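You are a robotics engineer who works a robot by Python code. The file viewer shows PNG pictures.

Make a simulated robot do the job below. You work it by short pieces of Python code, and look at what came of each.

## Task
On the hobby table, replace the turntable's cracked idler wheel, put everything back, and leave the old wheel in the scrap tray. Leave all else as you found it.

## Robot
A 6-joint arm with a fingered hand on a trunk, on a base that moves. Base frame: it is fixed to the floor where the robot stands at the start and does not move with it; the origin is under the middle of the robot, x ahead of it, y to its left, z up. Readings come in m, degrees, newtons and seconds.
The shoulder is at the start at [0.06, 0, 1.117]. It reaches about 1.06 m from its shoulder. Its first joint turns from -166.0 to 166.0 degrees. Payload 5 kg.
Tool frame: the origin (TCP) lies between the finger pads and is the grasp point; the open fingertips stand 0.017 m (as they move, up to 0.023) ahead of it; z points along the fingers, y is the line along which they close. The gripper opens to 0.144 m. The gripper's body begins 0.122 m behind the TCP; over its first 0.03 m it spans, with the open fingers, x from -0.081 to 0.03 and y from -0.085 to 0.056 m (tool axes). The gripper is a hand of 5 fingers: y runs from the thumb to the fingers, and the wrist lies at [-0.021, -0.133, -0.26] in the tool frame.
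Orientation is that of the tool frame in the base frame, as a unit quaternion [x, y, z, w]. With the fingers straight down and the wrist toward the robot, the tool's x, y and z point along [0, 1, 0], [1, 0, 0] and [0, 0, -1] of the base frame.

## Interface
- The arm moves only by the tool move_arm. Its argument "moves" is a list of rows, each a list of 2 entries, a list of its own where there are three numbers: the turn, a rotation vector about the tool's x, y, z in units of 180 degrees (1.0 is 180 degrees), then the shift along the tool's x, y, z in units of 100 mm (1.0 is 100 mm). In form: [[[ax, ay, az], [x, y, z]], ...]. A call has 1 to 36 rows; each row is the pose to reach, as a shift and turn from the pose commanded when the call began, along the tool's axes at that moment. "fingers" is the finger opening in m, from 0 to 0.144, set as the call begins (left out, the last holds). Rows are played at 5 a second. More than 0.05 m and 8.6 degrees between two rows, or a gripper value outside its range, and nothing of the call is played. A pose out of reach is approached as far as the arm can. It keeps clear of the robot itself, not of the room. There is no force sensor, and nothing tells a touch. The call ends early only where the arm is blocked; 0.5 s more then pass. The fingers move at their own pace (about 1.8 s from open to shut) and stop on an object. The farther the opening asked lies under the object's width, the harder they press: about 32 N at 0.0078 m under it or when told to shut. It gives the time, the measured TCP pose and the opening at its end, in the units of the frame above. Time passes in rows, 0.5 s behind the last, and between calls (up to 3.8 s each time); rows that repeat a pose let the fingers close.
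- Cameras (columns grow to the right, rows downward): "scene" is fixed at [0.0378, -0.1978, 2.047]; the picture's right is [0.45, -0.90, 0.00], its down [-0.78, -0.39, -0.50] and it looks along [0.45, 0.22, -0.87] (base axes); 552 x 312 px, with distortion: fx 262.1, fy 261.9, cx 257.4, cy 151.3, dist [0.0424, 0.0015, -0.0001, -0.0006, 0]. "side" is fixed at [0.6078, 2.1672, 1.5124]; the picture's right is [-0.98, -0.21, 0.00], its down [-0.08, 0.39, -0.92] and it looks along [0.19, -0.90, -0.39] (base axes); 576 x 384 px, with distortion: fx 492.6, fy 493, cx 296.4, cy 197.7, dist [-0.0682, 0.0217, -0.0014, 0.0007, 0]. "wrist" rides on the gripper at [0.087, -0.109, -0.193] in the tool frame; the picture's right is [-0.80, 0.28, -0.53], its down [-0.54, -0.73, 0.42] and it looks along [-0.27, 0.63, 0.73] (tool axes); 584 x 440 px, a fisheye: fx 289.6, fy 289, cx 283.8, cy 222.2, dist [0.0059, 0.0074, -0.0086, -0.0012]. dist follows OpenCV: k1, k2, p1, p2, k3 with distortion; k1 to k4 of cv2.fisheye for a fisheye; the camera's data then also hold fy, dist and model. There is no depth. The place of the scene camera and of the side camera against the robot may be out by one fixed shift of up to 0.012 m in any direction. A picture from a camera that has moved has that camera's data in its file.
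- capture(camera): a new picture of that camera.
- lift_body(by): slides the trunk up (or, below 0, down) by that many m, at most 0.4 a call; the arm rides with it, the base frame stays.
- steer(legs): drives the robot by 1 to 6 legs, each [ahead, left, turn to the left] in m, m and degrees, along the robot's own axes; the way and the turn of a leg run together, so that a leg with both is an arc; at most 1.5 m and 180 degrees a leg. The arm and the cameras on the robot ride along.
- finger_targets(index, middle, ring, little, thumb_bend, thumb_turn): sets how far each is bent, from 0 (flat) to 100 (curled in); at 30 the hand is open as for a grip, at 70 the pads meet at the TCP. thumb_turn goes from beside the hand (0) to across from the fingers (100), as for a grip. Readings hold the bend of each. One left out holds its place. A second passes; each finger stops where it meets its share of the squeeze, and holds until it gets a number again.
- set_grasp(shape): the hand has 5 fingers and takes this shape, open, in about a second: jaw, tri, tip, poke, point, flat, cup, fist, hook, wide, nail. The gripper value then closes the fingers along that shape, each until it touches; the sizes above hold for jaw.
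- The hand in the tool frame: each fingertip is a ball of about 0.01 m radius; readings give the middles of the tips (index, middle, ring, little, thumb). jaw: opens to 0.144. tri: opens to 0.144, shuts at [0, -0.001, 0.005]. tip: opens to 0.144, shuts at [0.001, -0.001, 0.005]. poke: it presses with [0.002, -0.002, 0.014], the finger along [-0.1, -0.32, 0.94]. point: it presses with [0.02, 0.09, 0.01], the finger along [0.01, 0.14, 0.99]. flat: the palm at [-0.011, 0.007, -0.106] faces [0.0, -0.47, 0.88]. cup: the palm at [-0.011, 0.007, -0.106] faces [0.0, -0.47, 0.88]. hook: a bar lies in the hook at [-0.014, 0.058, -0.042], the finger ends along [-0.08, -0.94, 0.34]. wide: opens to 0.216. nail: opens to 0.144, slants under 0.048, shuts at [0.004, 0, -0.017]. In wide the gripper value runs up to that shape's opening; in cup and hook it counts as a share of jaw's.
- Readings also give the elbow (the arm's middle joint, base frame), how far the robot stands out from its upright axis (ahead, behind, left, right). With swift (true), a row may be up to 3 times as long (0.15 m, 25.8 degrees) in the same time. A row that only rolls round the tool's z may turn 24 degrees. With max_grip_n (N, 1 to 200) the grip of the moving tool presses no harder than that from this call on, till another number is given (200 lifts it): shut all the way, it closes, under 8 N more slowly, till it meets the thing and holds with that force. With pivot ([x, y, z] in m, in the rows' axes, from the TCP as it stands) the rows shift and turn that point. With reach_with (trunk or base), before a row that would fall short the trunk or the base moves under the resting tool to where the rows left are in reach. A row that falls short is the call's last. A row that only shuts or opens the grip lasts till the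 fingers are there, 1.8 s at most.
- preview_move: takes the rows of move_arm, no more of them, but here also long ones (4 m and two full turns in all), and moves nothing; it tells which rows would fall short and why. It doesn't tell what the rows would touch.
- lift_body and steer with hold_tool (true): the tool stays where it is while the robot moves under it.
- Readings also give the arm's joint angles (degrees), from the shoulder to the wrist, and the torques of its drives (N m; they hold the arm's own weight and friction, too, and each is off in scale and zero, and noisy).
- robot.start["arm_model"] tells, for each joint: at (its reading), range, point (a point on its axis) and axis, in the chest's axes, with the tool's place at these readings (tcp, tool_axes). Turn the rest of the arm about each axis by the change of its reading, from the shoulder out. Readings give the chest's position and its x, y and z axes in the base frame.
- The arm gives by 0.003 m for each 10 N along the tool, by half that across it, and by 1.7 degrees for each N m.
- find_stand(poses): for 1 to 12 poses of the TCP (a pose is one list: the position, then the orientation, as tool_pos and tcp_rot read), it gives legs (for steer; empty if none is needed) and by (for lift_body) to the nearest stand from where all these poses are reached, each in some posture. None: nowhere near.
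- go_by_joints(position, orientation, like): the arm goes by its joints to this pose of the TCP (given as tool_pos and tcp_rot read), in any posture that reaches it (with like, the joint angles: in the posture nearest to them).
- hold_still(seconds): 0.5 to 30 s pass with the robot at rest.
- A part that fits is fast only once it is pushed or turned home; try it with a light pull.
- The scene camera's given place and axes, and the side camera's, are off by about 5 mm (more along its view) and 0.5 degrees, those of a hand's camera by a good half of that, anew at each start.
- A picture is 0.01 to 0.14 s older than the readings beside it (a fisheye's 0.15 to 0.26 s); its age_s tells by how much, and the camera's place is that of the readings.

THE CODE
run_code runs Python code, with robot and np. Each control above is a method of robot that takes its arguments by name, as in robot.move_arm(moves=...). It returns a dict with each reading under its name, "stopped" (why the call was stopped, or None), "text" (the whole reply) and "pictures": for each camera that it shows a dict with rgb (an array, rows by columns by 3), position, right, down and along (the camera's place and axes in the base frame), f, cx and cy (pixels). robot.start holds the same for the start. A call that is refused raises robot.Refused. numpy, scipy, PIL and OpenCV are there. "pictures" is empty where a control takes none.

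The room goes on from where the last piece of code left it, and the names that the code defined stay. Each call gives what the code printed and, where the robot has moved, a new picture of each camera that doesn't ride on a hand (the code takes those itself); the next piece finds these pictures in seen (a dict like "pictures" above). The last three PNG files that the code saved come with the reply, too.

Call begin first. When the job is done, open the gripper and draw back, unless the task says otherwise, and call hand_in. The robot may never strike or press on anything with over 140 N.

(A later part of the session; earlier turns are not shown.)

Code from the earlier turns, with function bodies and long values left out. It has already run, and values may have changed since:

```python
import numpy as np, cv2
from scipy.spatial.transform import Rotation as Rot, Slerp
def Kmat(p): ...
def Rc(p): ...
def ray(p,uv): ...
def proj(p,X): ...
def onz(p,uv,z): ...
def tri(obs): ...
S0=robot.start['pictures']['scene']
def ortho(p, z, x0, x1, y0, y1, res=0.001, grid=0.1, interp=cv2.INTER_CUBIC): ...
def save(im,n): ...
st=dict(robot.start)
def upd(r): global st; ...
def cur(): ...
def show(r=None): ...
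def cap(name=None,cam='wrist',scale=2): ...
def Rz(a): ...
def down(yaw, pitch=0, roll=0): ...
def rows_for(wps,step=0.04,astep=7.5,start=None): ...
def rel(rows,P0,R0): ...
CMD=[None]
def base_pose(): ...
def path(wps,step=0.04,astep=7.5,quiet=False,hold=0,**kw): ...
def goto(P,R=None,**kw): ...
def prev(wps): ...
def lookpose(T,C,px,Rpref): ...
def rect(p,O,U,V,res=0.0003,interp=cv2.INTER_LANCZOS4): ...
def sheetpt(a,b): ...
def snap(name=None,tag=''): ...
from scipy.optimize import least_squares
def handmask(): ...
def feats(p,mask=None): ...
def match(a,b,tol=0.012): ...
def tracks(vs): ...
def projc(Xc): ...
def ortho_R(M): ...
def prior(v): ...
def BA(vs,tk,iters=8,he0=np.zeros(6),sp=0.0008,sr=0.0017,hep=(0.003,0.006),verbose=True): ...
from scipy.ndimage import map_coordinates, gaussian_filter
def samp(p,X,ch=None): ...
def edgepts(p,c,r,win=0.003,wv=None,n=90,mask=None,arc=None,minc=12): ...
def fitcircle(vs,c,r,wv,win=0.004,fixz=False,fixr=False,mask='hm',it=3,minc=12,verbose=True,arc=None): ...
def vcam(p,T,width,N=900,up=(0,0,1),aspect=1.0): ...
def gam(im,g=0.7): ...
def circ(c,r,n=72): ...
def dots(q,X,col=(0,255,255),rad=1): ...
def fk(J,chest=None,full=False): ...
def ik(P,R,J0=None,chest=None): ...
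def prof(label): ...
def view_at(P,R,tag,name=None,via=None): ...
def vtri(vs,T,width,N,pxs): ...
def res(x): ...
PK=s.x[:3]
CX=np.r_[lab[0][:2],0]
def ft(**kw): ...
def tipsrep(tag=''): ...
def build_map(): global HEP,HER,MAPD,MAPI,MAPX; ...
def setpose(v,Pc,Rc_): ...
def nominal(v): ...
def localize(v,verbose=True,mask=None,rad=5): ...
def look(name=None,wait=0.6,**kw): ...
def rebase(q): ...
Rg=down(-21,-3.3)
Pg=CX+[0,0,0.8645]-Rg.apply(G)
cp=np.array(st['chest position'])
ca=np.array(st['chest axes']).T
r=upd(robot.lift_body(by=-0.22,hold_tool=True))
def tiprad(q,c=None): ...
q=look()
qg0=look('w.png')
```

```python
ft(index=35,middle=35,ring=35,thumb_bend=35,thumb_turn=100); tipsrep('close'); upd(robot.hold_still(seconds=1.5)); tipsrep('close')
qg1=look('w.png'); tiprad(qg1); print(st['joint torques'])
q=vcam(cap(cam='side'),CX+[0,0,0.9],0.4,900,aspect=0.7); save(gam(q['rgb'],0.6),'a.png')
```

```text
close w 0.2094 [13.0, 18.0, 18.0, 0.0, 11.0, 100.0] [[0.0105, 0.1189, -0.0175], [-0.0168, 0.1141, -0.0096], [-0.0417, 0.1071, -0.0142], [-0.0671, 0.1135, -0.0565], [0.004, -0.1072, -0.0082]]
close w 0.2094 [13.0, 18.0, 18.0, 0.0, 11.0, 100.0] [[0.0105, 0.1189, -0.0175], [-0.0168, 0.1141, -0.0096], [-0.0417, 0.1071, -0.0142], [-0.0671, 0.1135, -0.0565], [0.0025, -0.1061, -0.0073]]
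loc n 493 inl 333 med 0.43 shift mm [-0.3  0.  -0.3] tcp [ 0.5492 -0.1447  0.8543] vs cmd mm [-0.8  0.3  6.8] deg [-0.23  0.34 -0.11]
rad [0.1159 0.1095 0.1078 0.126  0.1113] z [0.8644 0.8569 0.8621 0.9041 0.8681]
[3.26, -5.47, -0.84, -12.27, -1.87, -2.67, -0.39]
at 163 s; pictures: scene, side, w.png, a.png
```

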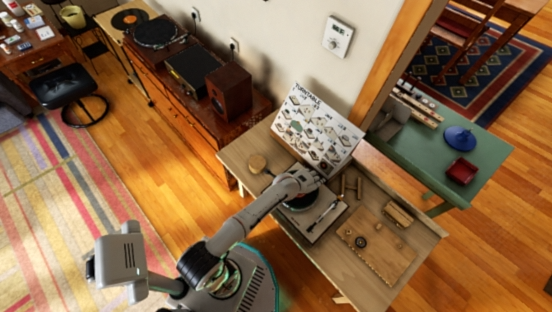

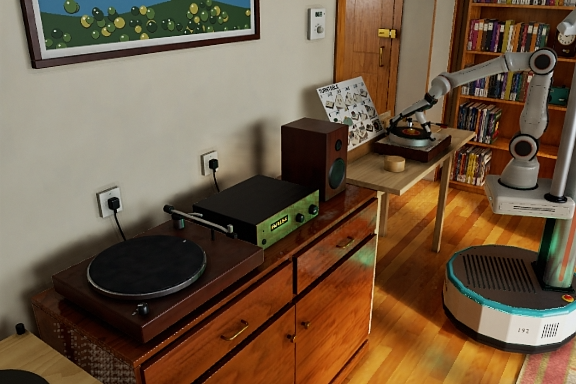

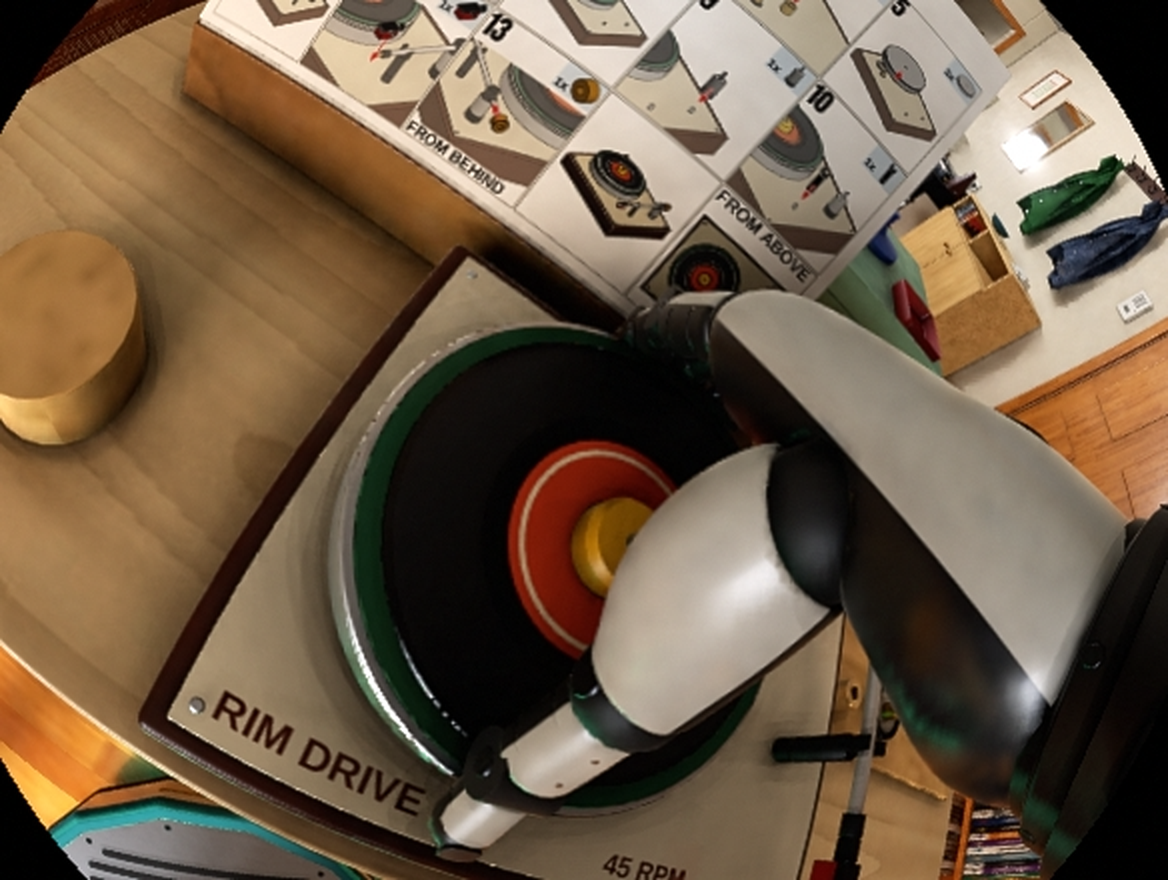

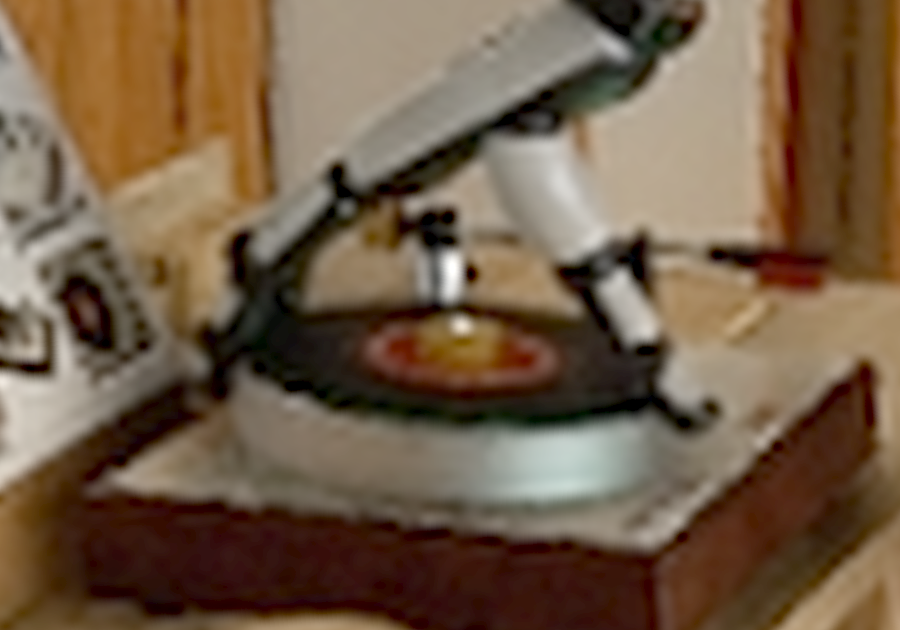

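```python
WM=np.full((440,584),255,np.uint8)
cv2.fillPoly(WM,[np.array([(300,160),(335,135),(410,140),(584,250),(584,440),(490,440),(450,390),(415,315),(380,348),(325,380),(275,410),(230,440),(195,440),(205,395),(225,360),(278,335),(290,295),(310,262),(335,235),(350,215),(345,195),(315,185)])],0)
def ring_edges(p,c,Rn,r,wv,win,mask,minc=6,n=180):
    rs=np.linspace(-win,win,41); an=np.linspace(0,2*np.pi,n,endpoint=False)
    d=Rn.apply(np.c_[np.cos(an),np.sin(an),0*an]); X=c+(r+rs)[None,:,None]*d[:,None,:]
    s,uv=samp(p,X.reshape(-1,3)); s=s.reshape(n,41,3)@np.array(wv,float); uv=uv.reshape(n,41,2); out=[]
    for i in range(n):
        u,v=np.round(uv[i,20]).astype(int)
        if not(3<u<580 and 3<v<436) or mask[v,u]==0: continue
        g=gaussian_filter(s[i],2,order=1,mode='nearest'); k=g.argmax()
        if 2<k<38 and g[k]*10>minc:
            gg=np.maximum(g-0.6*g[k],0); lo=k;hi=k
            while lo>0 and gg[lo-1]>0: lo-=1
            while hi<40 and gg[hi+1]>0: hi+=1
            out.append(c+(r+(gg[lo:hi+1]@rs[lo:hi+1])/gg[lo:hi+1].sum())*d[i])
    return proj(p,np.array(out)) if out else np.zeros((0,2))
def radial_res(p,E,c,Rn,r):
    nn=Rn.apply([0,0,1]); d=ray(p,E); t=((c-p['position'])@nn)/(d@nn); return np.linalg.norm(p['position']+d*t[:,None]-c,axis=1)-r
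RINGS=[(0.0441,0,(-1,0,0)),(0.0873,-0.0005,(-1,2,0))]
def fitstack(p,c0,mask=None,rings=None,t0=(0,0),verbose=True,wins=(0.005,0.003,0.002,0.002),fixtilt=False):
    mask=WM if mask is None else mask; rings=RINGS if rings is None else rings
    x=np.r_[c0,t0]
    for win in wins:
        Rn=Rot.from_rotvec([x[3],x[4],0])
        E=[ring_edges(p,x[:3]+Rn.apply([0,0,dz]),Rn,r,wv,win,mask) for r,dz,wv in rings]
        def res(x):
            Rn=Rot.from_rotvec([x[3],x[4],0])
            return np.concatenate([radial_res(p,e_,x[:3]+Rn.apply([0,0,dz]),Rn,r)*1000 for e_,(r,dz,_) in zip(E,rings) if len(e_)]+[(x[3:]-t0)*(1e4 if fixtilt else 3)])
        s=least_squares(res,x,loss='cauchy',f_scale=0.3,x_scale=0.001); x=s.x
    Pt,Rt=p['T']
    if verbose: print('stack c',x[:3],'off axis mm',((x[:2]-CX[:2])*1000).round(1),'tilt deg',np.degrees(x[3:]).round(2),'n',[len(e_) for e_ in E],'mad %.2f'%np.median(np.abs(s.fun)),'in tool',Rt.inv().apply(x[:3]-Pt).round(4))
    return x
x0=fitstack(qg0,CX+[0,0,0.882]); x1=fitstack(qg1,CX+[0,0,0.882])
goto(Pg+[0,0,0.012],Rg,step=0.002,hold=1); q=look('w.png'); tiprad(q); tipsrep(); print(st['joint torques'])
x=fitstack(q,CX+[0,0,0.885])
```

```text
stack c [ 0.5505 -0.1539  0.8829] off axis mm [-0.8  0.1] tilt deg [-1.56 -3.2 ] n [91, 89] mad 0.13 in tool [-0.0068  0.003  -0.035 ]
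stack c [ 0.5508 -0.1542  0.8828] off axis mm [-0.5 -0.2] tilt deg [-1.4  -3.25] n [93, 89] mad 0.10 in tool [-0.0085  0.0032 -0.0287]
t 165 pos [ 0.5477 -0.145   0.8596] err mm [-2.3 -0.1  0.1] deg [ 0.34  1.58 -0.12] w 0.2039 J [17.0, -8.8, 0.0, 120.8, -15.3, 40.8, -3.3]
loc n 519 inl 360 med 0.44 shift mm [-0.7 -0.  -0.2] tcp [ 0.5478 -0.145   0.8596] vs cmd mm [-2.2 -0.   0.1] deg [ 0.48  1.52 -0.27]
rad [0.1127 0.1084 0.1071 0.1264 0.1071] z [0.8661 0.8595 0.8647 0.9063 0.8745]
 w 0.2038 [13.0, 17.0, 18.0, 0.0, 12.0, 100.0] [[0.0101, 0.1169, -0.0165], [-0.0168, 0.1141, -0.0096], [-0.0417, 0.1071, -0.0142], [-0.0671, 0.1135, -0.0565], [0.0029, -0.101, -0.0063]]
[1.43, -10.41, -0.54, -18.26, -1.12, -3.23, -0.37]
stack c [ 0.5499 -0.1546  0.8834] off axis mm [-1.4 -0.6] tilt deg [-1.46 -3.67] n [95, 85] mad 0.10 in tool [-0.0082  0.0034 -0.0242]
at 166 s; pictures: scene, side, w.png
```

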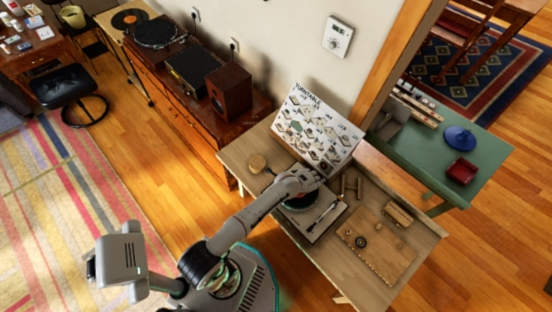

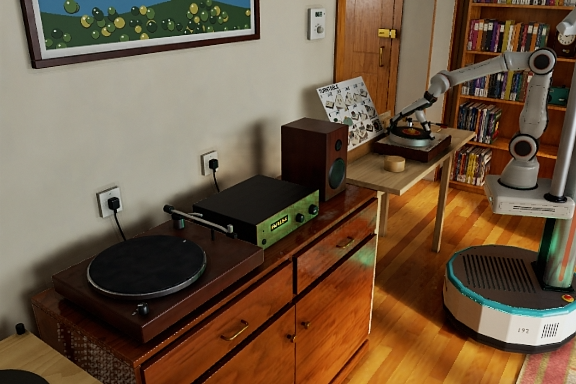

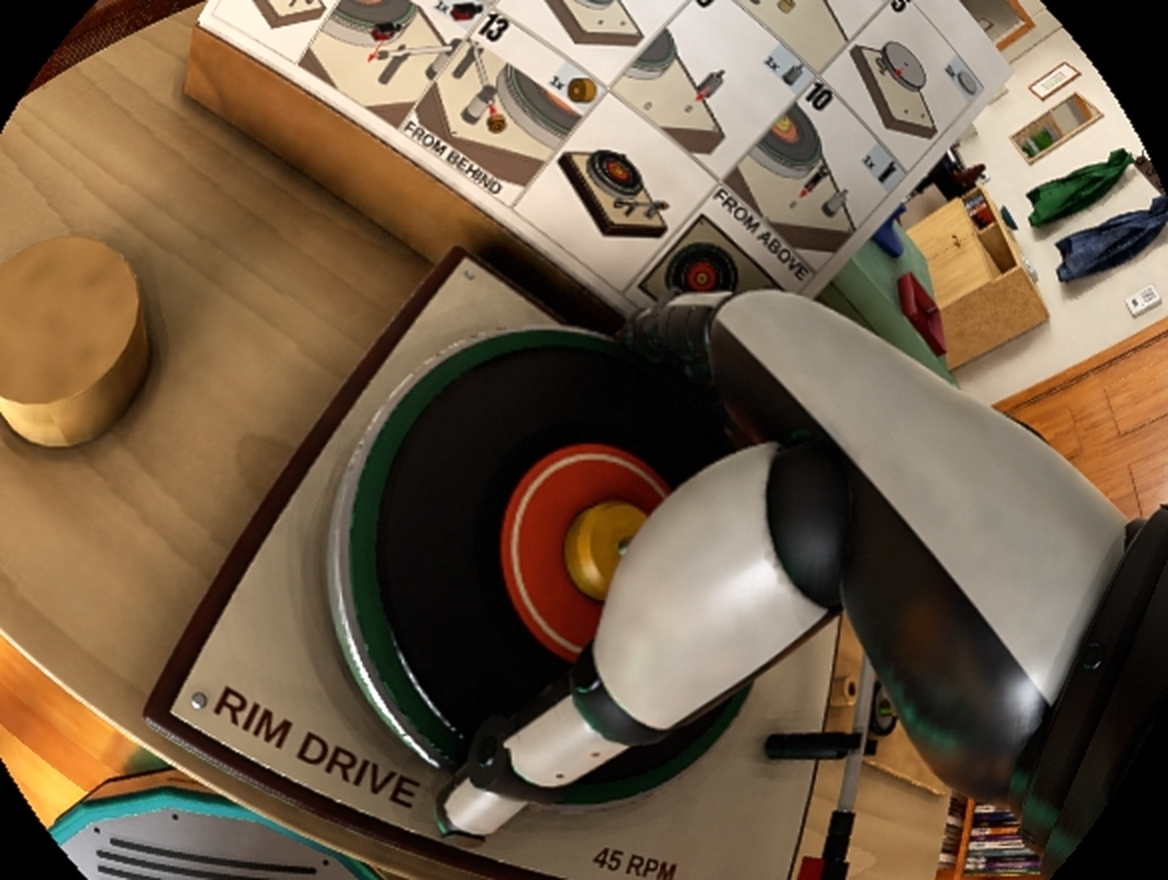

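```python
def toolcam(p):
    q=dict(p); q['position']=HEP; q['right'],q['down'],q['along']=HER.as_matrix().T; return q
def onx(p,uv,x):
    d=ray(p,uv); return p['position']+d*(x-p['position'][0])/d[0]
ims=[]
for v in (qg0,qg1,q):
    t=toolcam(v); vv=vcam(t,[0.0,-0.10,-0.025],0.1,500,up=(0,0,-1)); vv['rgb']=gam(vv['rgb'],0.6); dots(vv,v['tips'][4],rad=3); ims.append(vv['rgb'])
save(np.hstack(ims),'a.png')
s=vcam(cap(cam='side'),CX+[0,0,0.9],0.3,1000,aspect=0.6); save(gam(s['rgb'],0.6),'b.png')
s=vcam(cap(cam='scene'),CX+[0,0,0.9],0.4,800); save(gam(s['rgb'],0.6),'c.png')
```

```text
at 166 s; pictures: a.png, b.png, c.png
```

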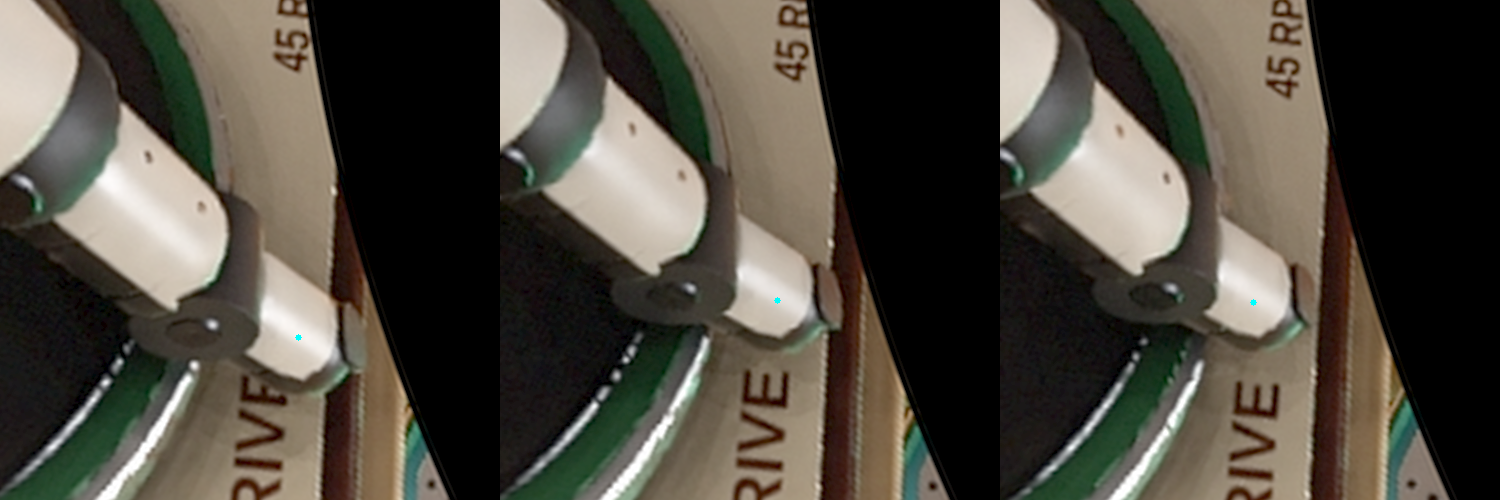

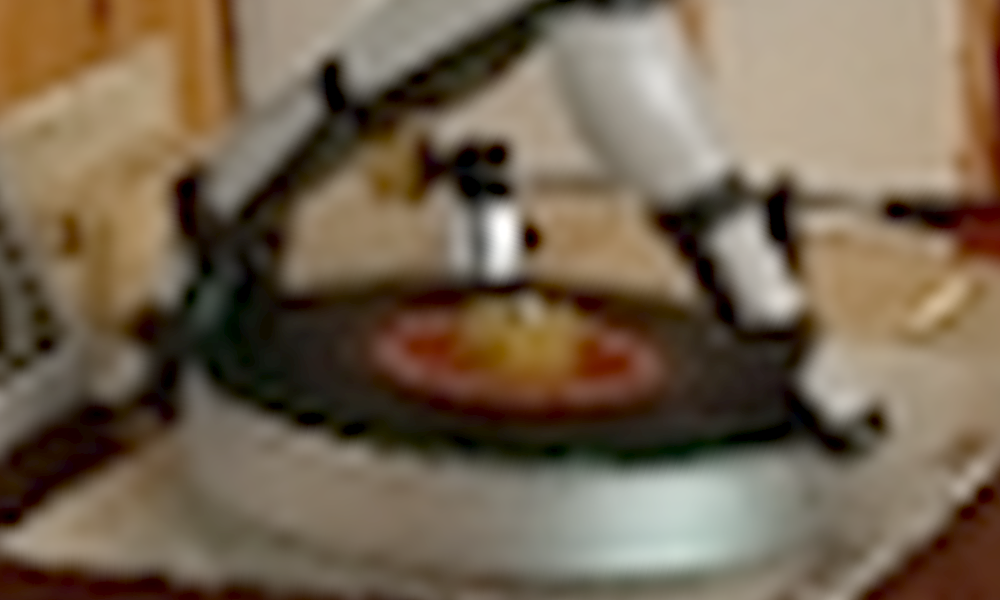

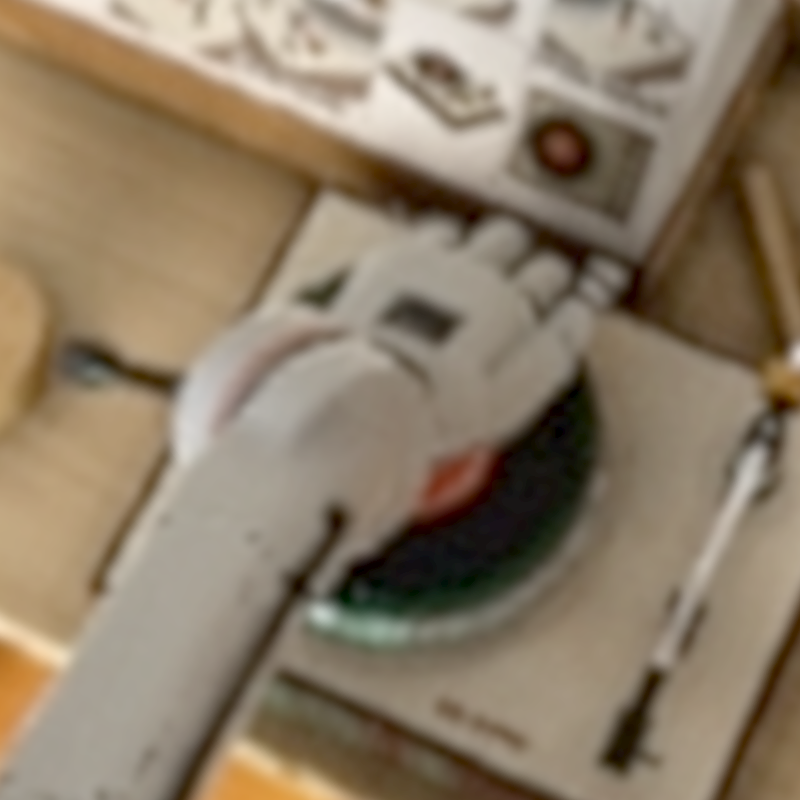

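```python
for v,ip,nl in ((qg0,(197,330),(350,335)),(qg1,(173,295),(328,293)),(q,(158,293),(303,293))):
    vv=vcam(toolcam(v),[0.0,-0.10,-0.025],0.1,500,up=(0,0,-1)); t=v['tips'][4]
    a=onx(vv,ip,t[0]+0.011); print(a,t,onx(vv,nl,t[0]),np.degrees(np.arctan2(a[1]-t[1],t[2]-a[2])))
upd(robot.set_grasp(shape='wide')); tipsrep()
goto(base_pose()[0],fingers=0.216,hold=4,quiet=True); tipsrep()
goto(Pg+[0,0,0.08],Rg,step=0.01)
goto(base_pose()[0],fingers=0.18,hold=8,quiet=True); tipsrep('w.18')
ft(index=0,middle=0,ring=0,little=0); upd(robot.hold_still(seconds=2)); tipsrep('f0')
q=look('w.png'); x=fitstack(q,CX+[0,0,0.882])
vv=vcam(toolcam(q),[0.0,-0.10,-0.025],0.1,500,up=(0,0,-1)); vv['rgb']=gam(vv['rgb'],0.6); dots(vv,q['tips'][4],rad=3); save(vv['rgb'],'a.png')
s=vcam(cap(cam='side'),CX+[0,0,0.96],0.35,1000,aspect=0.7); save(gam(s['rgb'],0.6),'b.png')
```

```text
[ 0.0229 -0.0925 -0.037 ] [ 0.0119 -0.111  -0.0106] [ 0.0119 -0.1215 -0.0137] 35.02895040316372
[ 0.0135 -0.0866 -0.0303] [ 0.0025 -0.1061 -0.0073] [ 0.0025 -0.1166 -0.0129] 40.329845896318595
[ 0.0139 -0.0839 -0.0316] [ 0.0029 -0.101  -0.0063] [ 0.0029 -0.1114 -0.0128] 34.11238613321898
 w 0.1937 [12.0, 16.0, 16.0, 0.0, 10.0, 100.0] [[0.0101, 0.1197, -0.0219], [-0.0174, 0.1169, -0.0141], [-0.042, 0.1118, -0.0195], [-0.0671, 0.1135, -0.0565], [0.0014, -0.1094, -0.0132]]
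 w 0.2151 [13.0, 15.0, 12.0, 0.0, 0.0, 100.0] [[0.0089, 0.1174, -0.0251], [-0.0158, 0.1189, -0.0237], [-0.039, 0.1185, -0.0294], [-0.0651, 0.1129, -0.0563], [-0.0003, -0.1181, -0.023]]
t 170 pos [ 0.5482 -0.1464  0.9266] err mm [-1.8 -1.5 -0.9] deg [-0.31  0.3  -0.11] w 0.2151 J [16.8, -12.2, 0.0, 114.8, -17.6, 50.3, -6.8]
w.18 w 0.1807 [24.0, 23.0, 22.0, 14.0, 0.0, 100.0] [[0.0089, 0.0988, -0.0076], [-0.0164, 0.0998, -0.0059], [-0.039, 0.1004, -0.0123], [-0.0609, 0.0975, -0.0388], [0.0, -0.1007, -0.0095]]
f0 w 0.2247 [0.0, 0.0, 0.0, 0.0, 15.0, 100.0] [[0.0169, 0.137, -0.0348], [-0.0149, 0.151, -0.0283], [-0.0458, 0.1388, -0.0337], [-0.0758, 0.1081, -0.0525], [0.0002, -0.101, -0.0083]]
loc n 732 inl 559 med 0.35 shift mm [-0.7  0.3 -0.1] tcp [ 0.5477 -0.1453  0.927 ] vs cmd mm [-2.3 -0.4 -0.5] deg [-0.17  0.26 -0.14]
stack c [ 0.551  -0.1546  0.8821] off axis mm [-0.3 -0.6] tilt deg [ 0.19 -0.09] n [139, 102] mad 0.11 in tool [-0.0072  0.0091  0.0445]
at 176 s; pictures: scene, side, w.png, a.png, b.png
```

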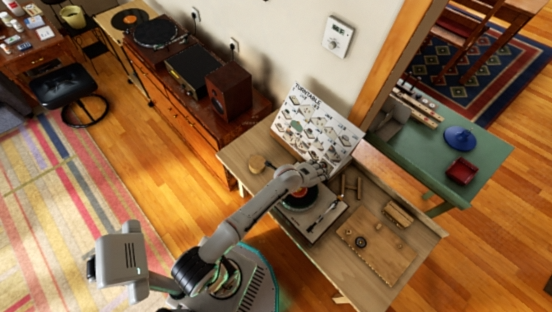

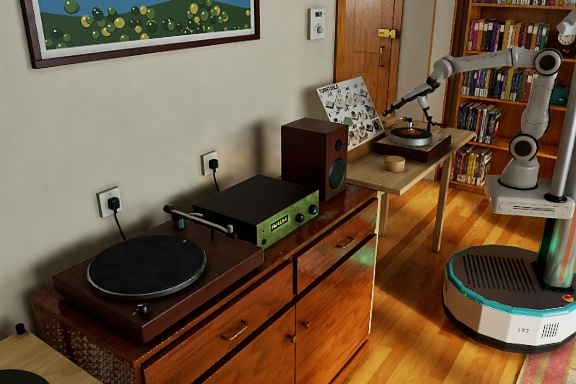

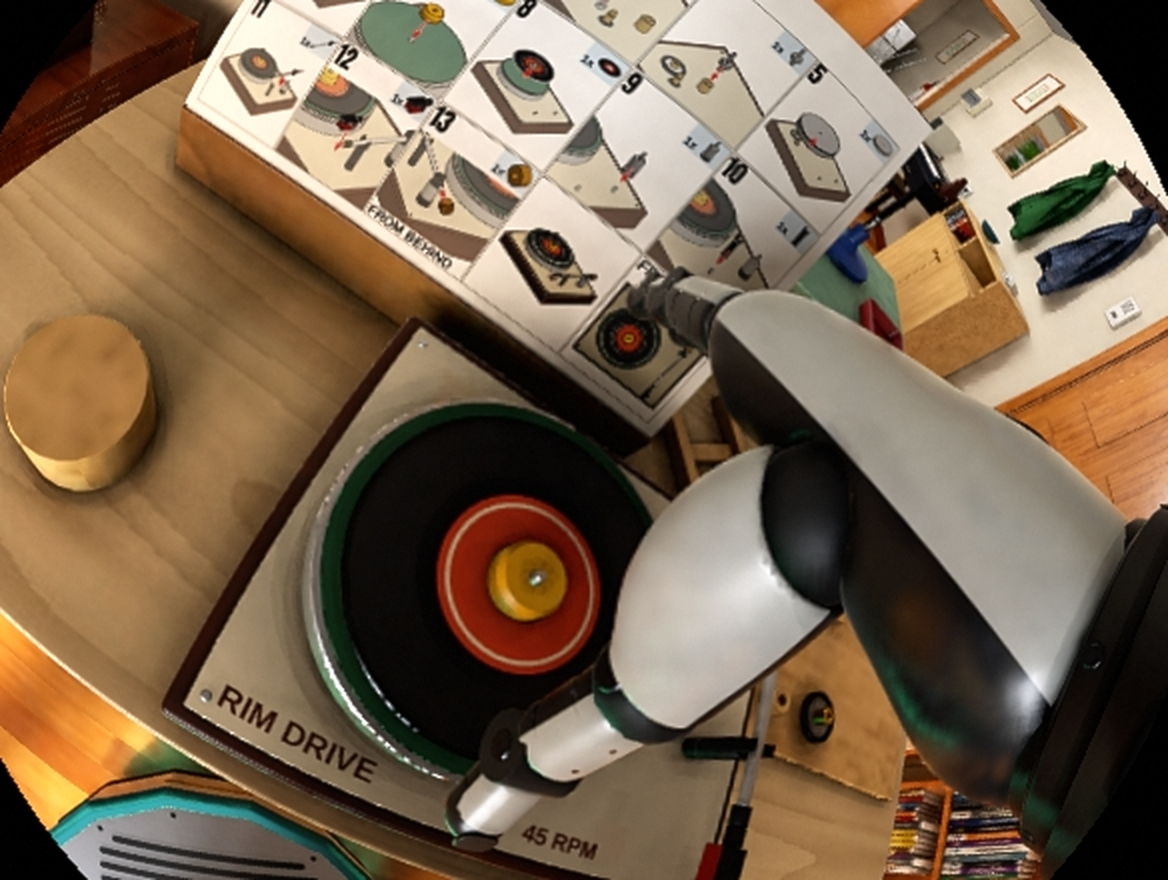

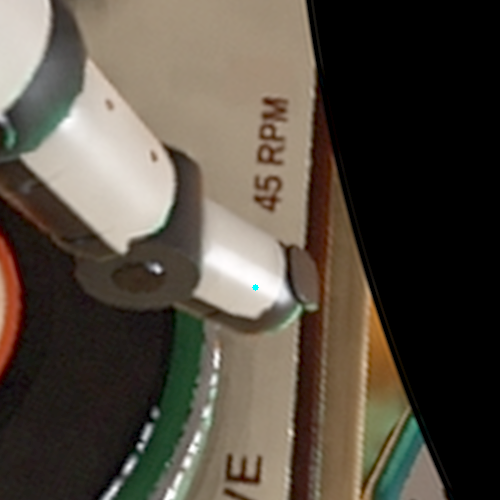

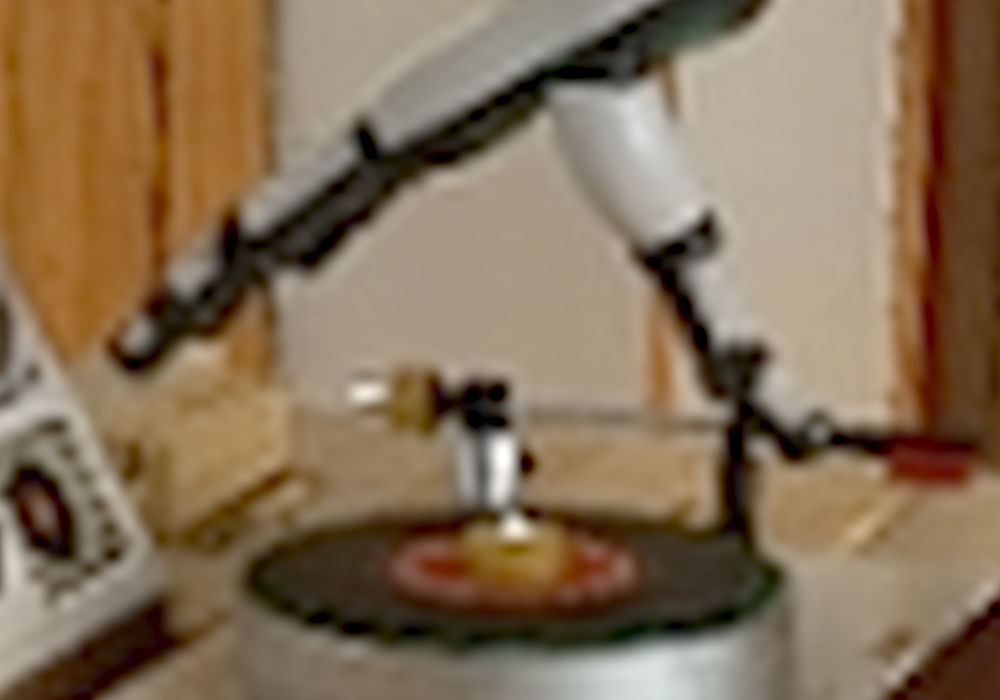

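```python
goto(Pg+[-0.02,0.008,0.13],Rg,step=0.02)
def thumbpic(label):
    v=cap(); vv=vcam(toolcam(v),[0.0,-0.09,-0.03],0.11,380,up=(0,0,-1)); vv['rgb']=gam(vv['rgb'],0.6)
    t=np.array(st['fingertips'][4]); dots(vv,t,rad=3)
    for a in (0,20,40): dots(vv,t+[0.011,0.031*np.sin(np.radians(a)),-0.031*np.cos(np.radians(a))],(255,0,0),2)
    cv2.putText(vv['rgb'],label+' b%d'%st['bend'][4],(5,370),0,0.6,(255,255,0),2); print(label,st['bend'][4:],t,st['width']); return vv['rgb']
ims=[thumbpic('now')]
upd(robot.set_grasp(shape='wide'))
for w in (0.216,0.2,0.19,0.18,0.17,0.16):
    goto(base_pose()[0],fingers=w,hold=4,quiet=True)
    if w in(0.18,0.16): ims.append(thumbpic('w%.3f early'%w))
    upd(robot.hold_still(seconds=2)); ims.append(thumbpic('w%.3f'%w))
for w in (0.17,0.18,0.19):
    goto(base_pose()[0],fingers=w,hold=4,quiet=True); upd(robot.hold_still(seconds=2)); ims.append(thumbpic('up w%.3f'%w))
save(np.vstack([np.hstack(ims[i:i+4]) for i in (0,4,8)]),'a.png')
```

```text
t 177 pos [ 0.5273 -0.1378  0.9766] err mm [-2.7 -0.9 -0.9] deg [-0.18  0.12 -0.12] w 0.2247 J [16.4, -16.4, 0.0, 111.6, -20.0, 59.0, -9.6]
now [15.0, 100.0] [ 0.0002 -0.101  -0.0083] 0.2247
w0.216 [0.0, 100.0] [-0.0001 -0.1204 -0.023 ] 0.2155
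w0.200 [0.0, 100.0] [-0.0005 -0.1115 -0.0167] 0.1993
w0.190 [0.0, 100.0] [ 0.0005 -0.1063 -0.0109] 0.1907
w0.180 early [0.0, 100.0] [-0.0003 -0.1013 -0.0091] 0.18
w0.180 [0.0, 100.0] [-0.0003 -0.1013 -0.0091] 0.1801
w0.170 [0.0, 99.0] [ 0.     -0.0961 -0.0044] 0.1685
w0.160 early [37.0, 97.0] [ 0.0001 -0.0904 -0.0001] 0.1575
w0.160 [37.0, 97.0] [ 0.0001 -0.0904 -0.0001] 0.1575
up w0.170 [0.0, 98.0] [ 0.0006 -0.0955 -0.0051] 0.1693
up w0.180 [0.0, 100.0] [ 0.0001 -0.1011 -0.0097] 0.1802
up w0.190 [0.0, 100.0] [-0.0001 -0.1074 -0.0102] 0.1895
at 210 s; pictures: scene, side, a.png
```

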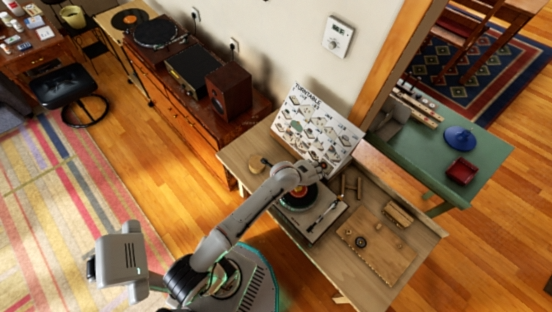

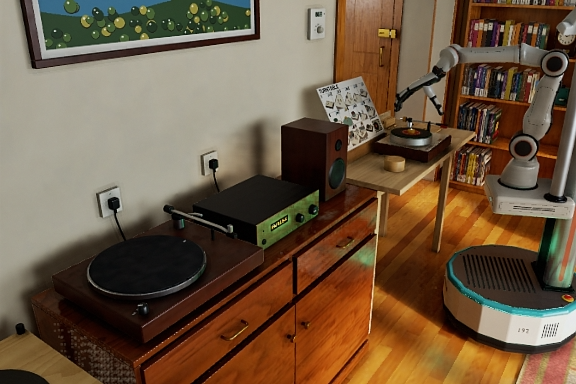

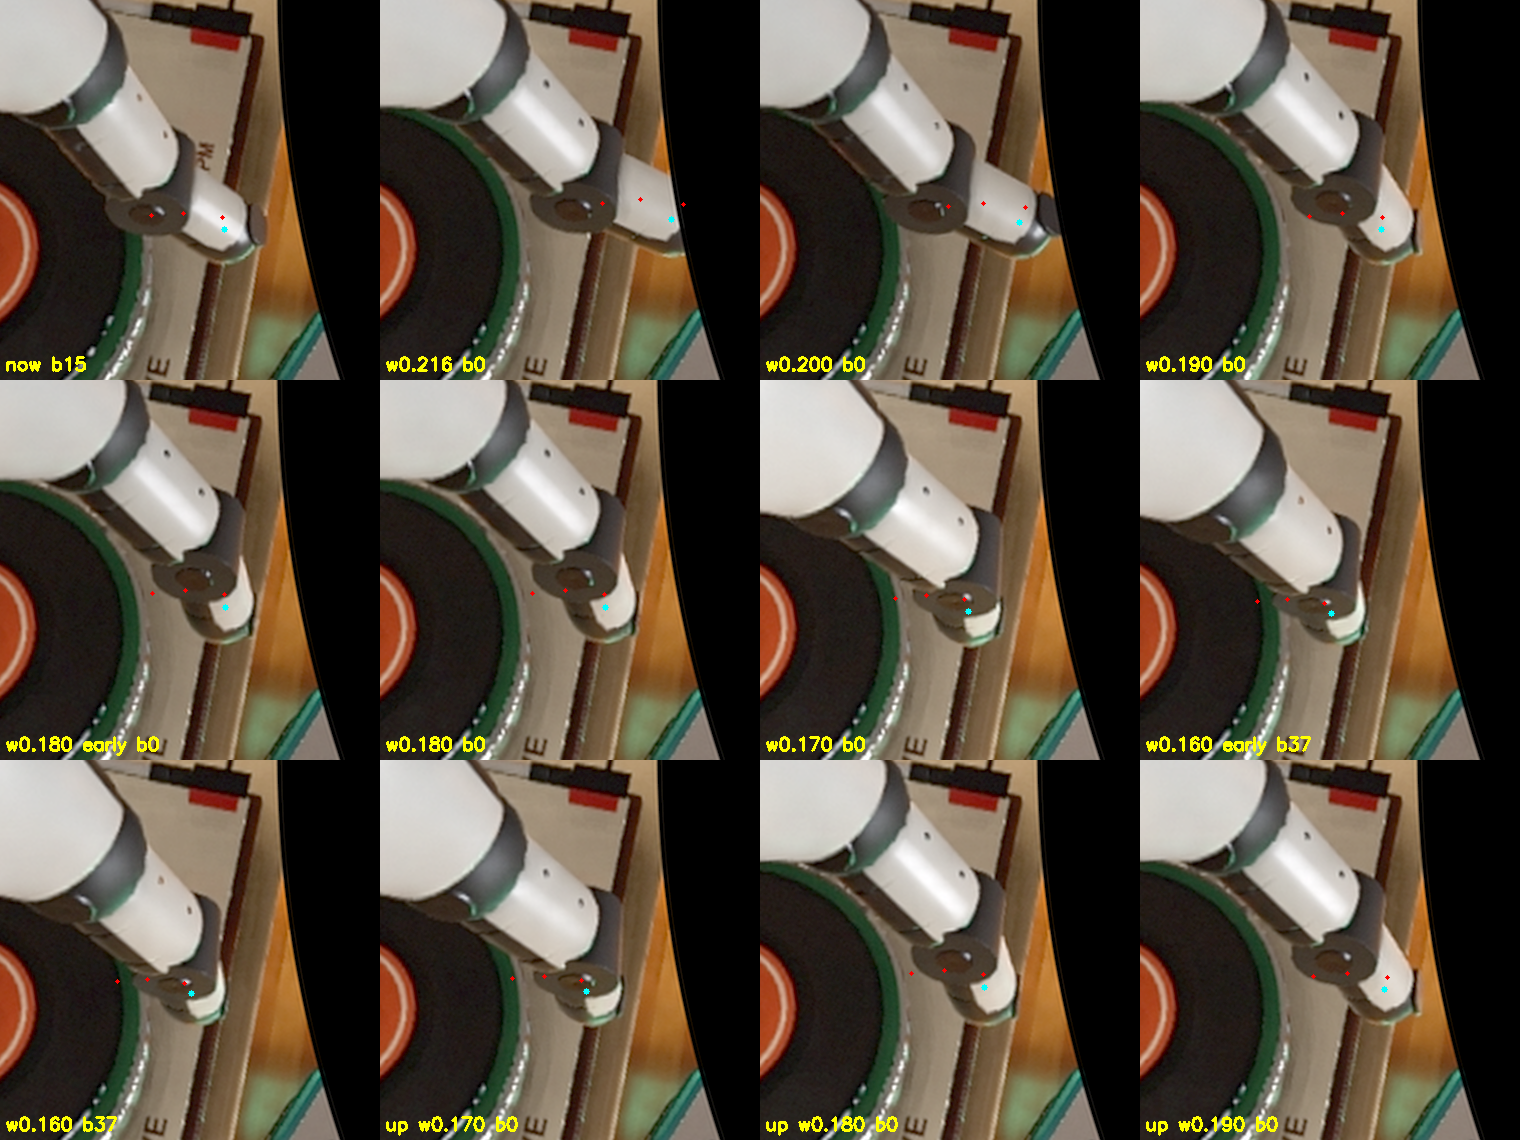

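```python
ims=[]
goto(base_pose()[0],fingers=0.174,hold=4,quiet=True); upd(robot.hold_still(seconds=1)); ims.append(thumbpic('w.174'))
ft(index=0,middle=0,ring=0,little=0); ims.append(thumbpic('f0 early')); upd(robot.hold_still(seconds=2)); ims.append(thumbpic('f0')); tipsrep()
ft(index=5,middle=8,ring=5); upd(robot.hold_still(seconds=1)); ims.append(thumbpic('f5')); tipsrep()
save(np.hstack(ims),'a.png')
s=vcam(cap(cam='side'),CX+[0,0,1.0],0.35,1000,aspect=0.7); save(gam(s['rgb'],0.6),'b.png')
```

```text
w.174 [0.0, 100.0] [ 0.0003 -0.0972 -0.0067] 0.1737
f0 early [16.0, 100.0] [ 0.0003 -0.0972 -0.0067] 0.2219
f0 [17.0, 100.0] [ 0.0003 -0.0972 -0.0067] 0.2219
 w 0.2219 [0.0, 0.0, 0.0, 0.0, 17.0, 100.0] [[0.0167, 0.1371, -0.0354], [-0.0153, 0.1506, -0.0278], [-0.0468, 0.1391, -0.0346], [-0.0759, 0.1078, -0.0514], [0.0003, -0.0972, -0.0067]]
f5 [17.0, 100.0] [ 0.0003 -0.0972 -0.0067] 0.2135
 w 0.2135 [6.0, 8.0, 5.0, 0.0, 17.0, 100.0] [[0.0145, 0.1294, -0.0269], [-0.0152, 0.135, -0.0124], [-0.0456, 0.1317, -0.0251], [-0.0759, 0.1078, -0.0514], [0.0003, -0.0972, -0.0067]]
at 218 s; pictures: scene, side, a.png, b.png
```

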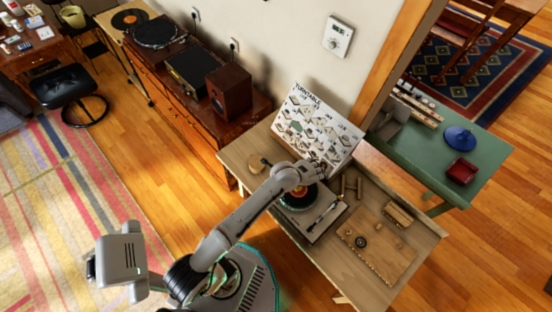

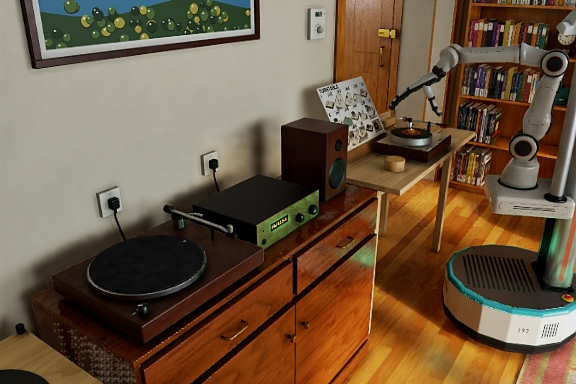

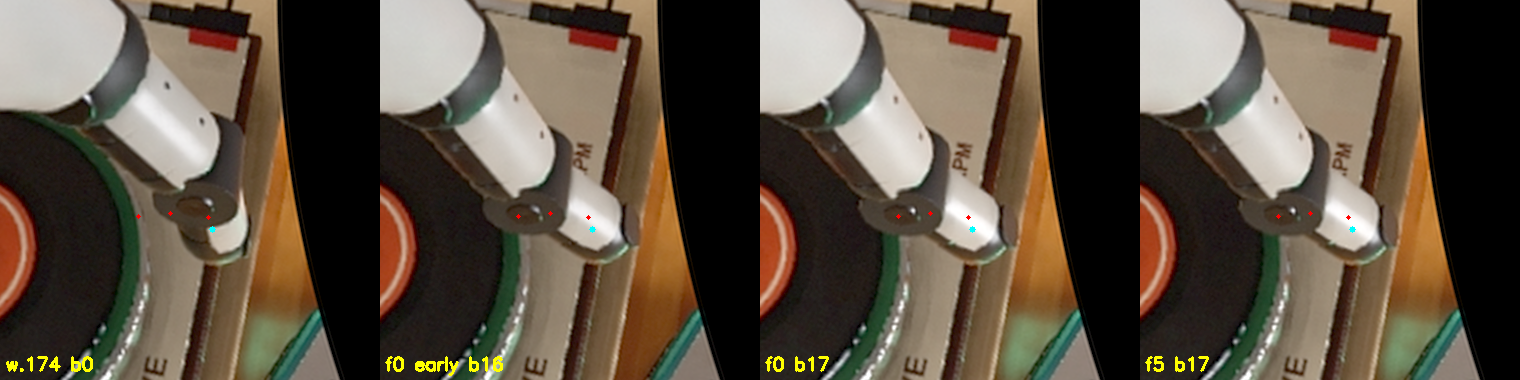

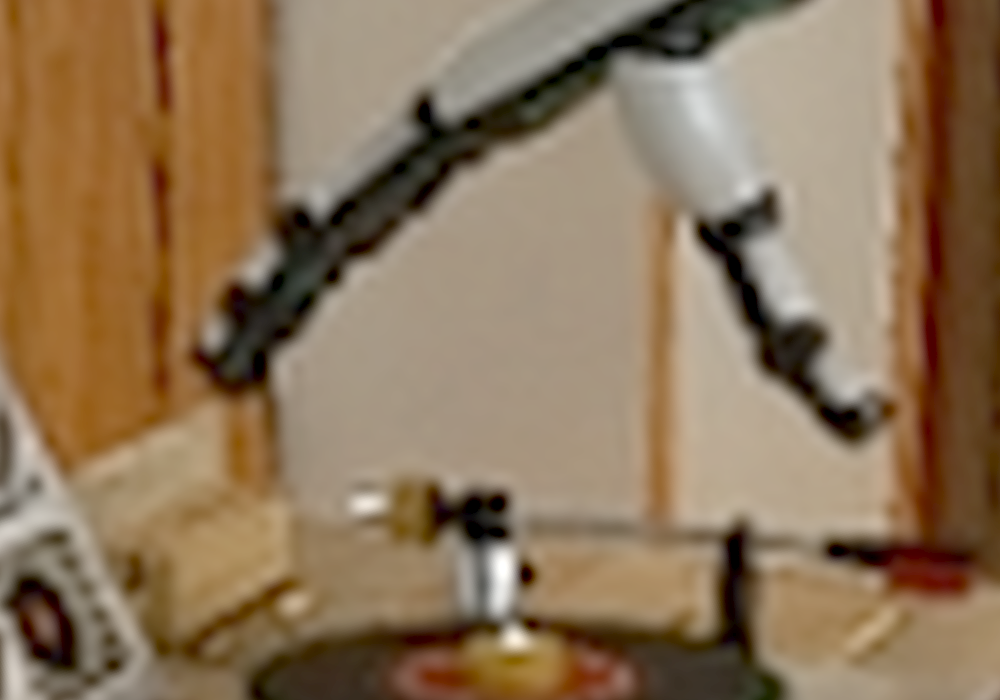

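```python
ims=[]
for b in (0,15,30,45):
    ft(thumb_bend=b,thumb_turn=100); upd(robot.hold_still(seconds=2)); ims.append(thumbpic('t%d'%b))
for b,t in ((15,100),(0,100),(0,90),(15,90)):
    ft(thumb_bend=b,thumb_turn=t); upd(robot.hold_still(seconds=2)); ims.append(thumbpic('t%d turn%d'%(b,t)))
save(np.vstack([np.hstack(ims[i:i+4]) for i in (0,4)]),'a.png')
```

```text
t0 [2.0, 94.0] [ 0.0025 -0.1114 -0.01  ] 0.2251
t15 [25.0, 99.0] [ 0.0008 -0.0998 -0.0035] 0.2148
t30 [30.0, 98.0] [ 0.0002 -0.0833  0.0025] 0.1993
t45 [30.0, 100.0] [-0.0026 -0.0775  0.0045] 0.1951
t15 turn100 [25.0, 99.0] [ 0.0013 -0.0986 -0.0039] 0.2148
t0 turn100 [6.0, 98.0] [ 0.0028 -0.1107 -0.0103] 0.2257
t0 turn90 [1.0, 85.0] [ 0.0235 -0.1118 -0.0106] 0.2266
t15 turn90 [22.0, 92.0] [ 0.0219 -0.1008 -0.0058] 0.2162
at 242 s; pictures: scene, side, a.png
```

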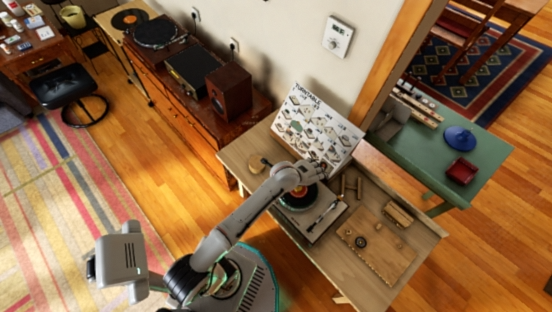

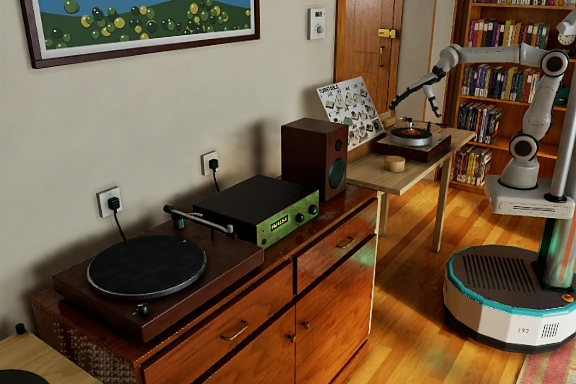

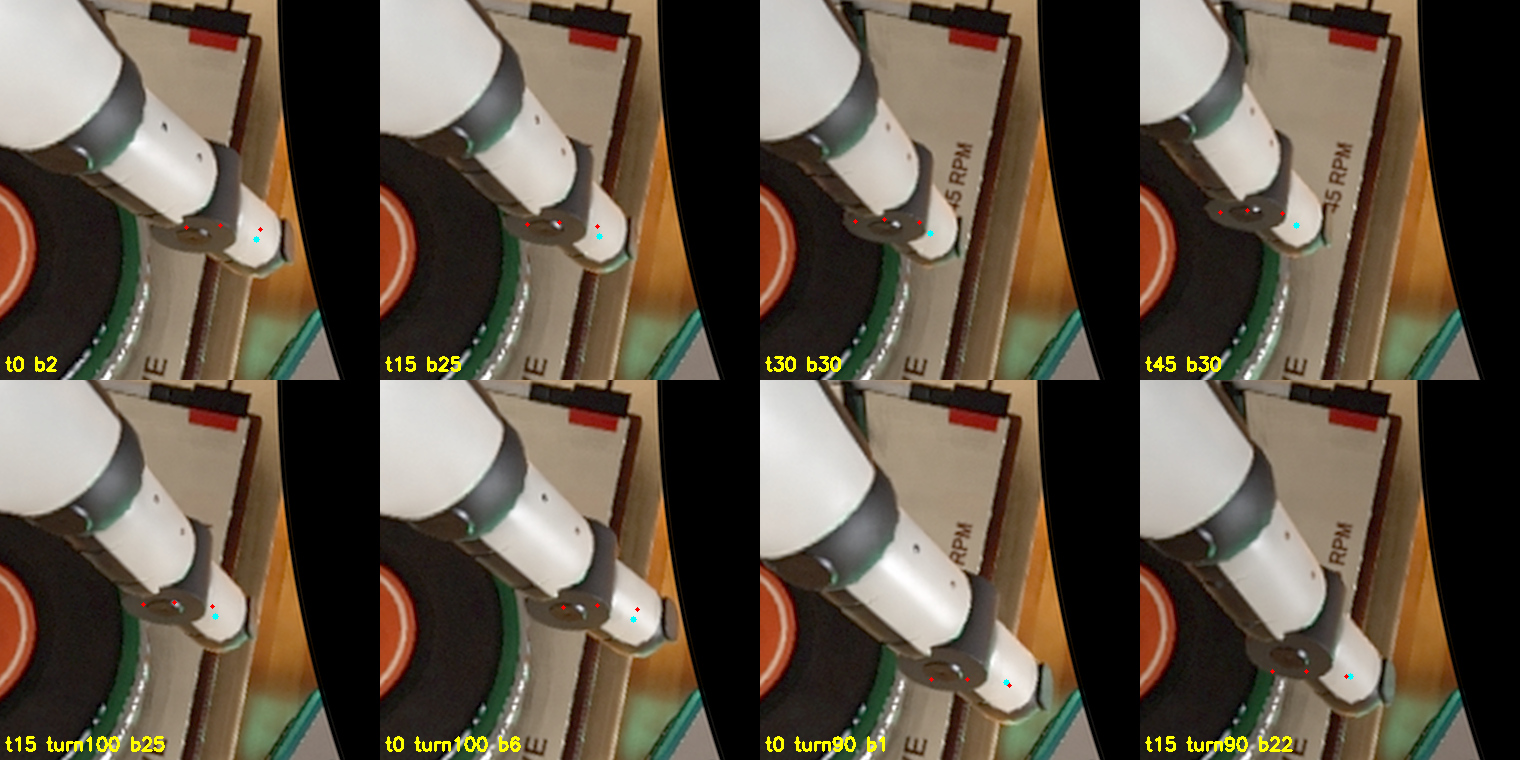

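```python
upd(robot.set_grasp(shape='wide')); goto(base_pose()[0],fingers=0.216,hold=10,quiet=True); tipsrep('wide')
T216=np.array(st['fingertips'])
Rg=down(-21,-4.3,11)
TH=np.array([0,-0.101,-0.009]); LI=np.array([-0.063,0.104,-0.046])
def place(rf=0.111,hz=0.870,c=None,R=None):
    c=CX if c is None else c; R=Rg if R is None else R
    def f(P):
        tw=P+R.apply(T216); th=P+R.apply(TH)
        rad=np.linalg.norm(tw[:,:2]-c[:2],axis=1)
        ax=(tw[0]*0.3+tw[1]*0.5+tw[2]*0.2-th)[:2]; ax/=np.linalg.norm(ax); d=c[:2]-th[:2]
        return [rad[:2].min()-rf,ax[0]*d[1]-ax[1]*d[0],th[2]-hz]
    return least_squares(f,np.r_[c[:2],0.85]+[-0.005,0.01,0],x_scale=0.001).x
Pg=place(); tw=Pg+Rg.apply(np.vstack([T216,TH,LI])); print(Pg,'\n',np.c_[np.linalg.norm(tw[:,:2]-CX[:2],axis=1),tw[:,2]],ik(Pg,Rg),ik(Pg+np.r_[(PK-CX)[:2],-0.04],Rg))
Pa=place(0.1145)
goto(Pa+[0,0,0.025],Rg,step=0.02,hold=1); q=look(); tiprad(q); rebase(q)
goto(Pa+[0,0,0.021],Rg,step=0.02,hold=1); q=look('w.png'); tiprad(q)
```

```text
wide w 0.215 [14.0, 15.0, 12.0, 0.0, 0.0, 100.0] [[0.0087, 0.1165, -0.0251], [-0.0158, 0.1183, -0.0234], [-0.0392, 0.1192, -0.0301], [-0.0659, 0.1123, -0.056], [0.0004, -0.1189, -0.023]]
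[ 0.5473 -0.1422  0.8536] 
 [[0.111  0.8711]
 [0.112  0.8646]
 [0.1178 0.8667]
 [0.1258 0.8875]
 [0.1249 0.8851]
 [0.1083 0.87  ]
 [0.1157 0.8789]] (array([ 25.1292,  -5.1405,   0.    , 120.2314,   9.8233,  39.3475, -23.7832]), np.float64(8.159331839991232e-11), np.float64(0.07377395360307273)) (array([-10.4213,   3.0622,   0.    , 117.3608, -27.4017,  32.0834,  41.8056]), np.float64(1.3578469306606914e-14), np.float64(0.06393409382896116))
t 247 pos [ 0.547 -0.144  0.879] err mm [-3.6 -0.3  0.4] deg [-0.09  0.3   0.23] w 0.2151 J [24.4, -9.6, 0.0, 120.1, 5.7, 43.6, -21.7]
loc n 673 inl 454 med 0.43 shift mm [ 0.7 -0.3 -0.9] tcp [ 0.548  -0.1445  0.8793] vs cmd mm [-2.5 -0.8  0.6] deg [-0.08  0.22  0.07]
rad [0.1123 0.1137 0.1198 0.1281 0.1233] z [0.8964 0.89   0.8921 0.913  0.9111]
t 248 pos [ 0.5498 -0.1433  0.8747] err mm [-0.8  0.4  0.1] deg [-0.12  0.15  0.22] w 0.2151 J [24.2, -9.1, 0.0, 120.4, 6.1, 42.5, -21.3]
loc n 655 inl 440 med 0.44 shift mm [ 0.2 -0.1 -0.5] tcp [ 0.5503 -0.1438  0.8739] vs cmd mm [-0.2 -0.  -0.7] deg [-0.08  0.24  0.07]
rad [0.1144 0.1154 0.1212 0.1289 0.1214] z [0.891  0.8846 0.8867 0.9076 0.9058]
at 249 s; pictures: scene, side, w.png
```

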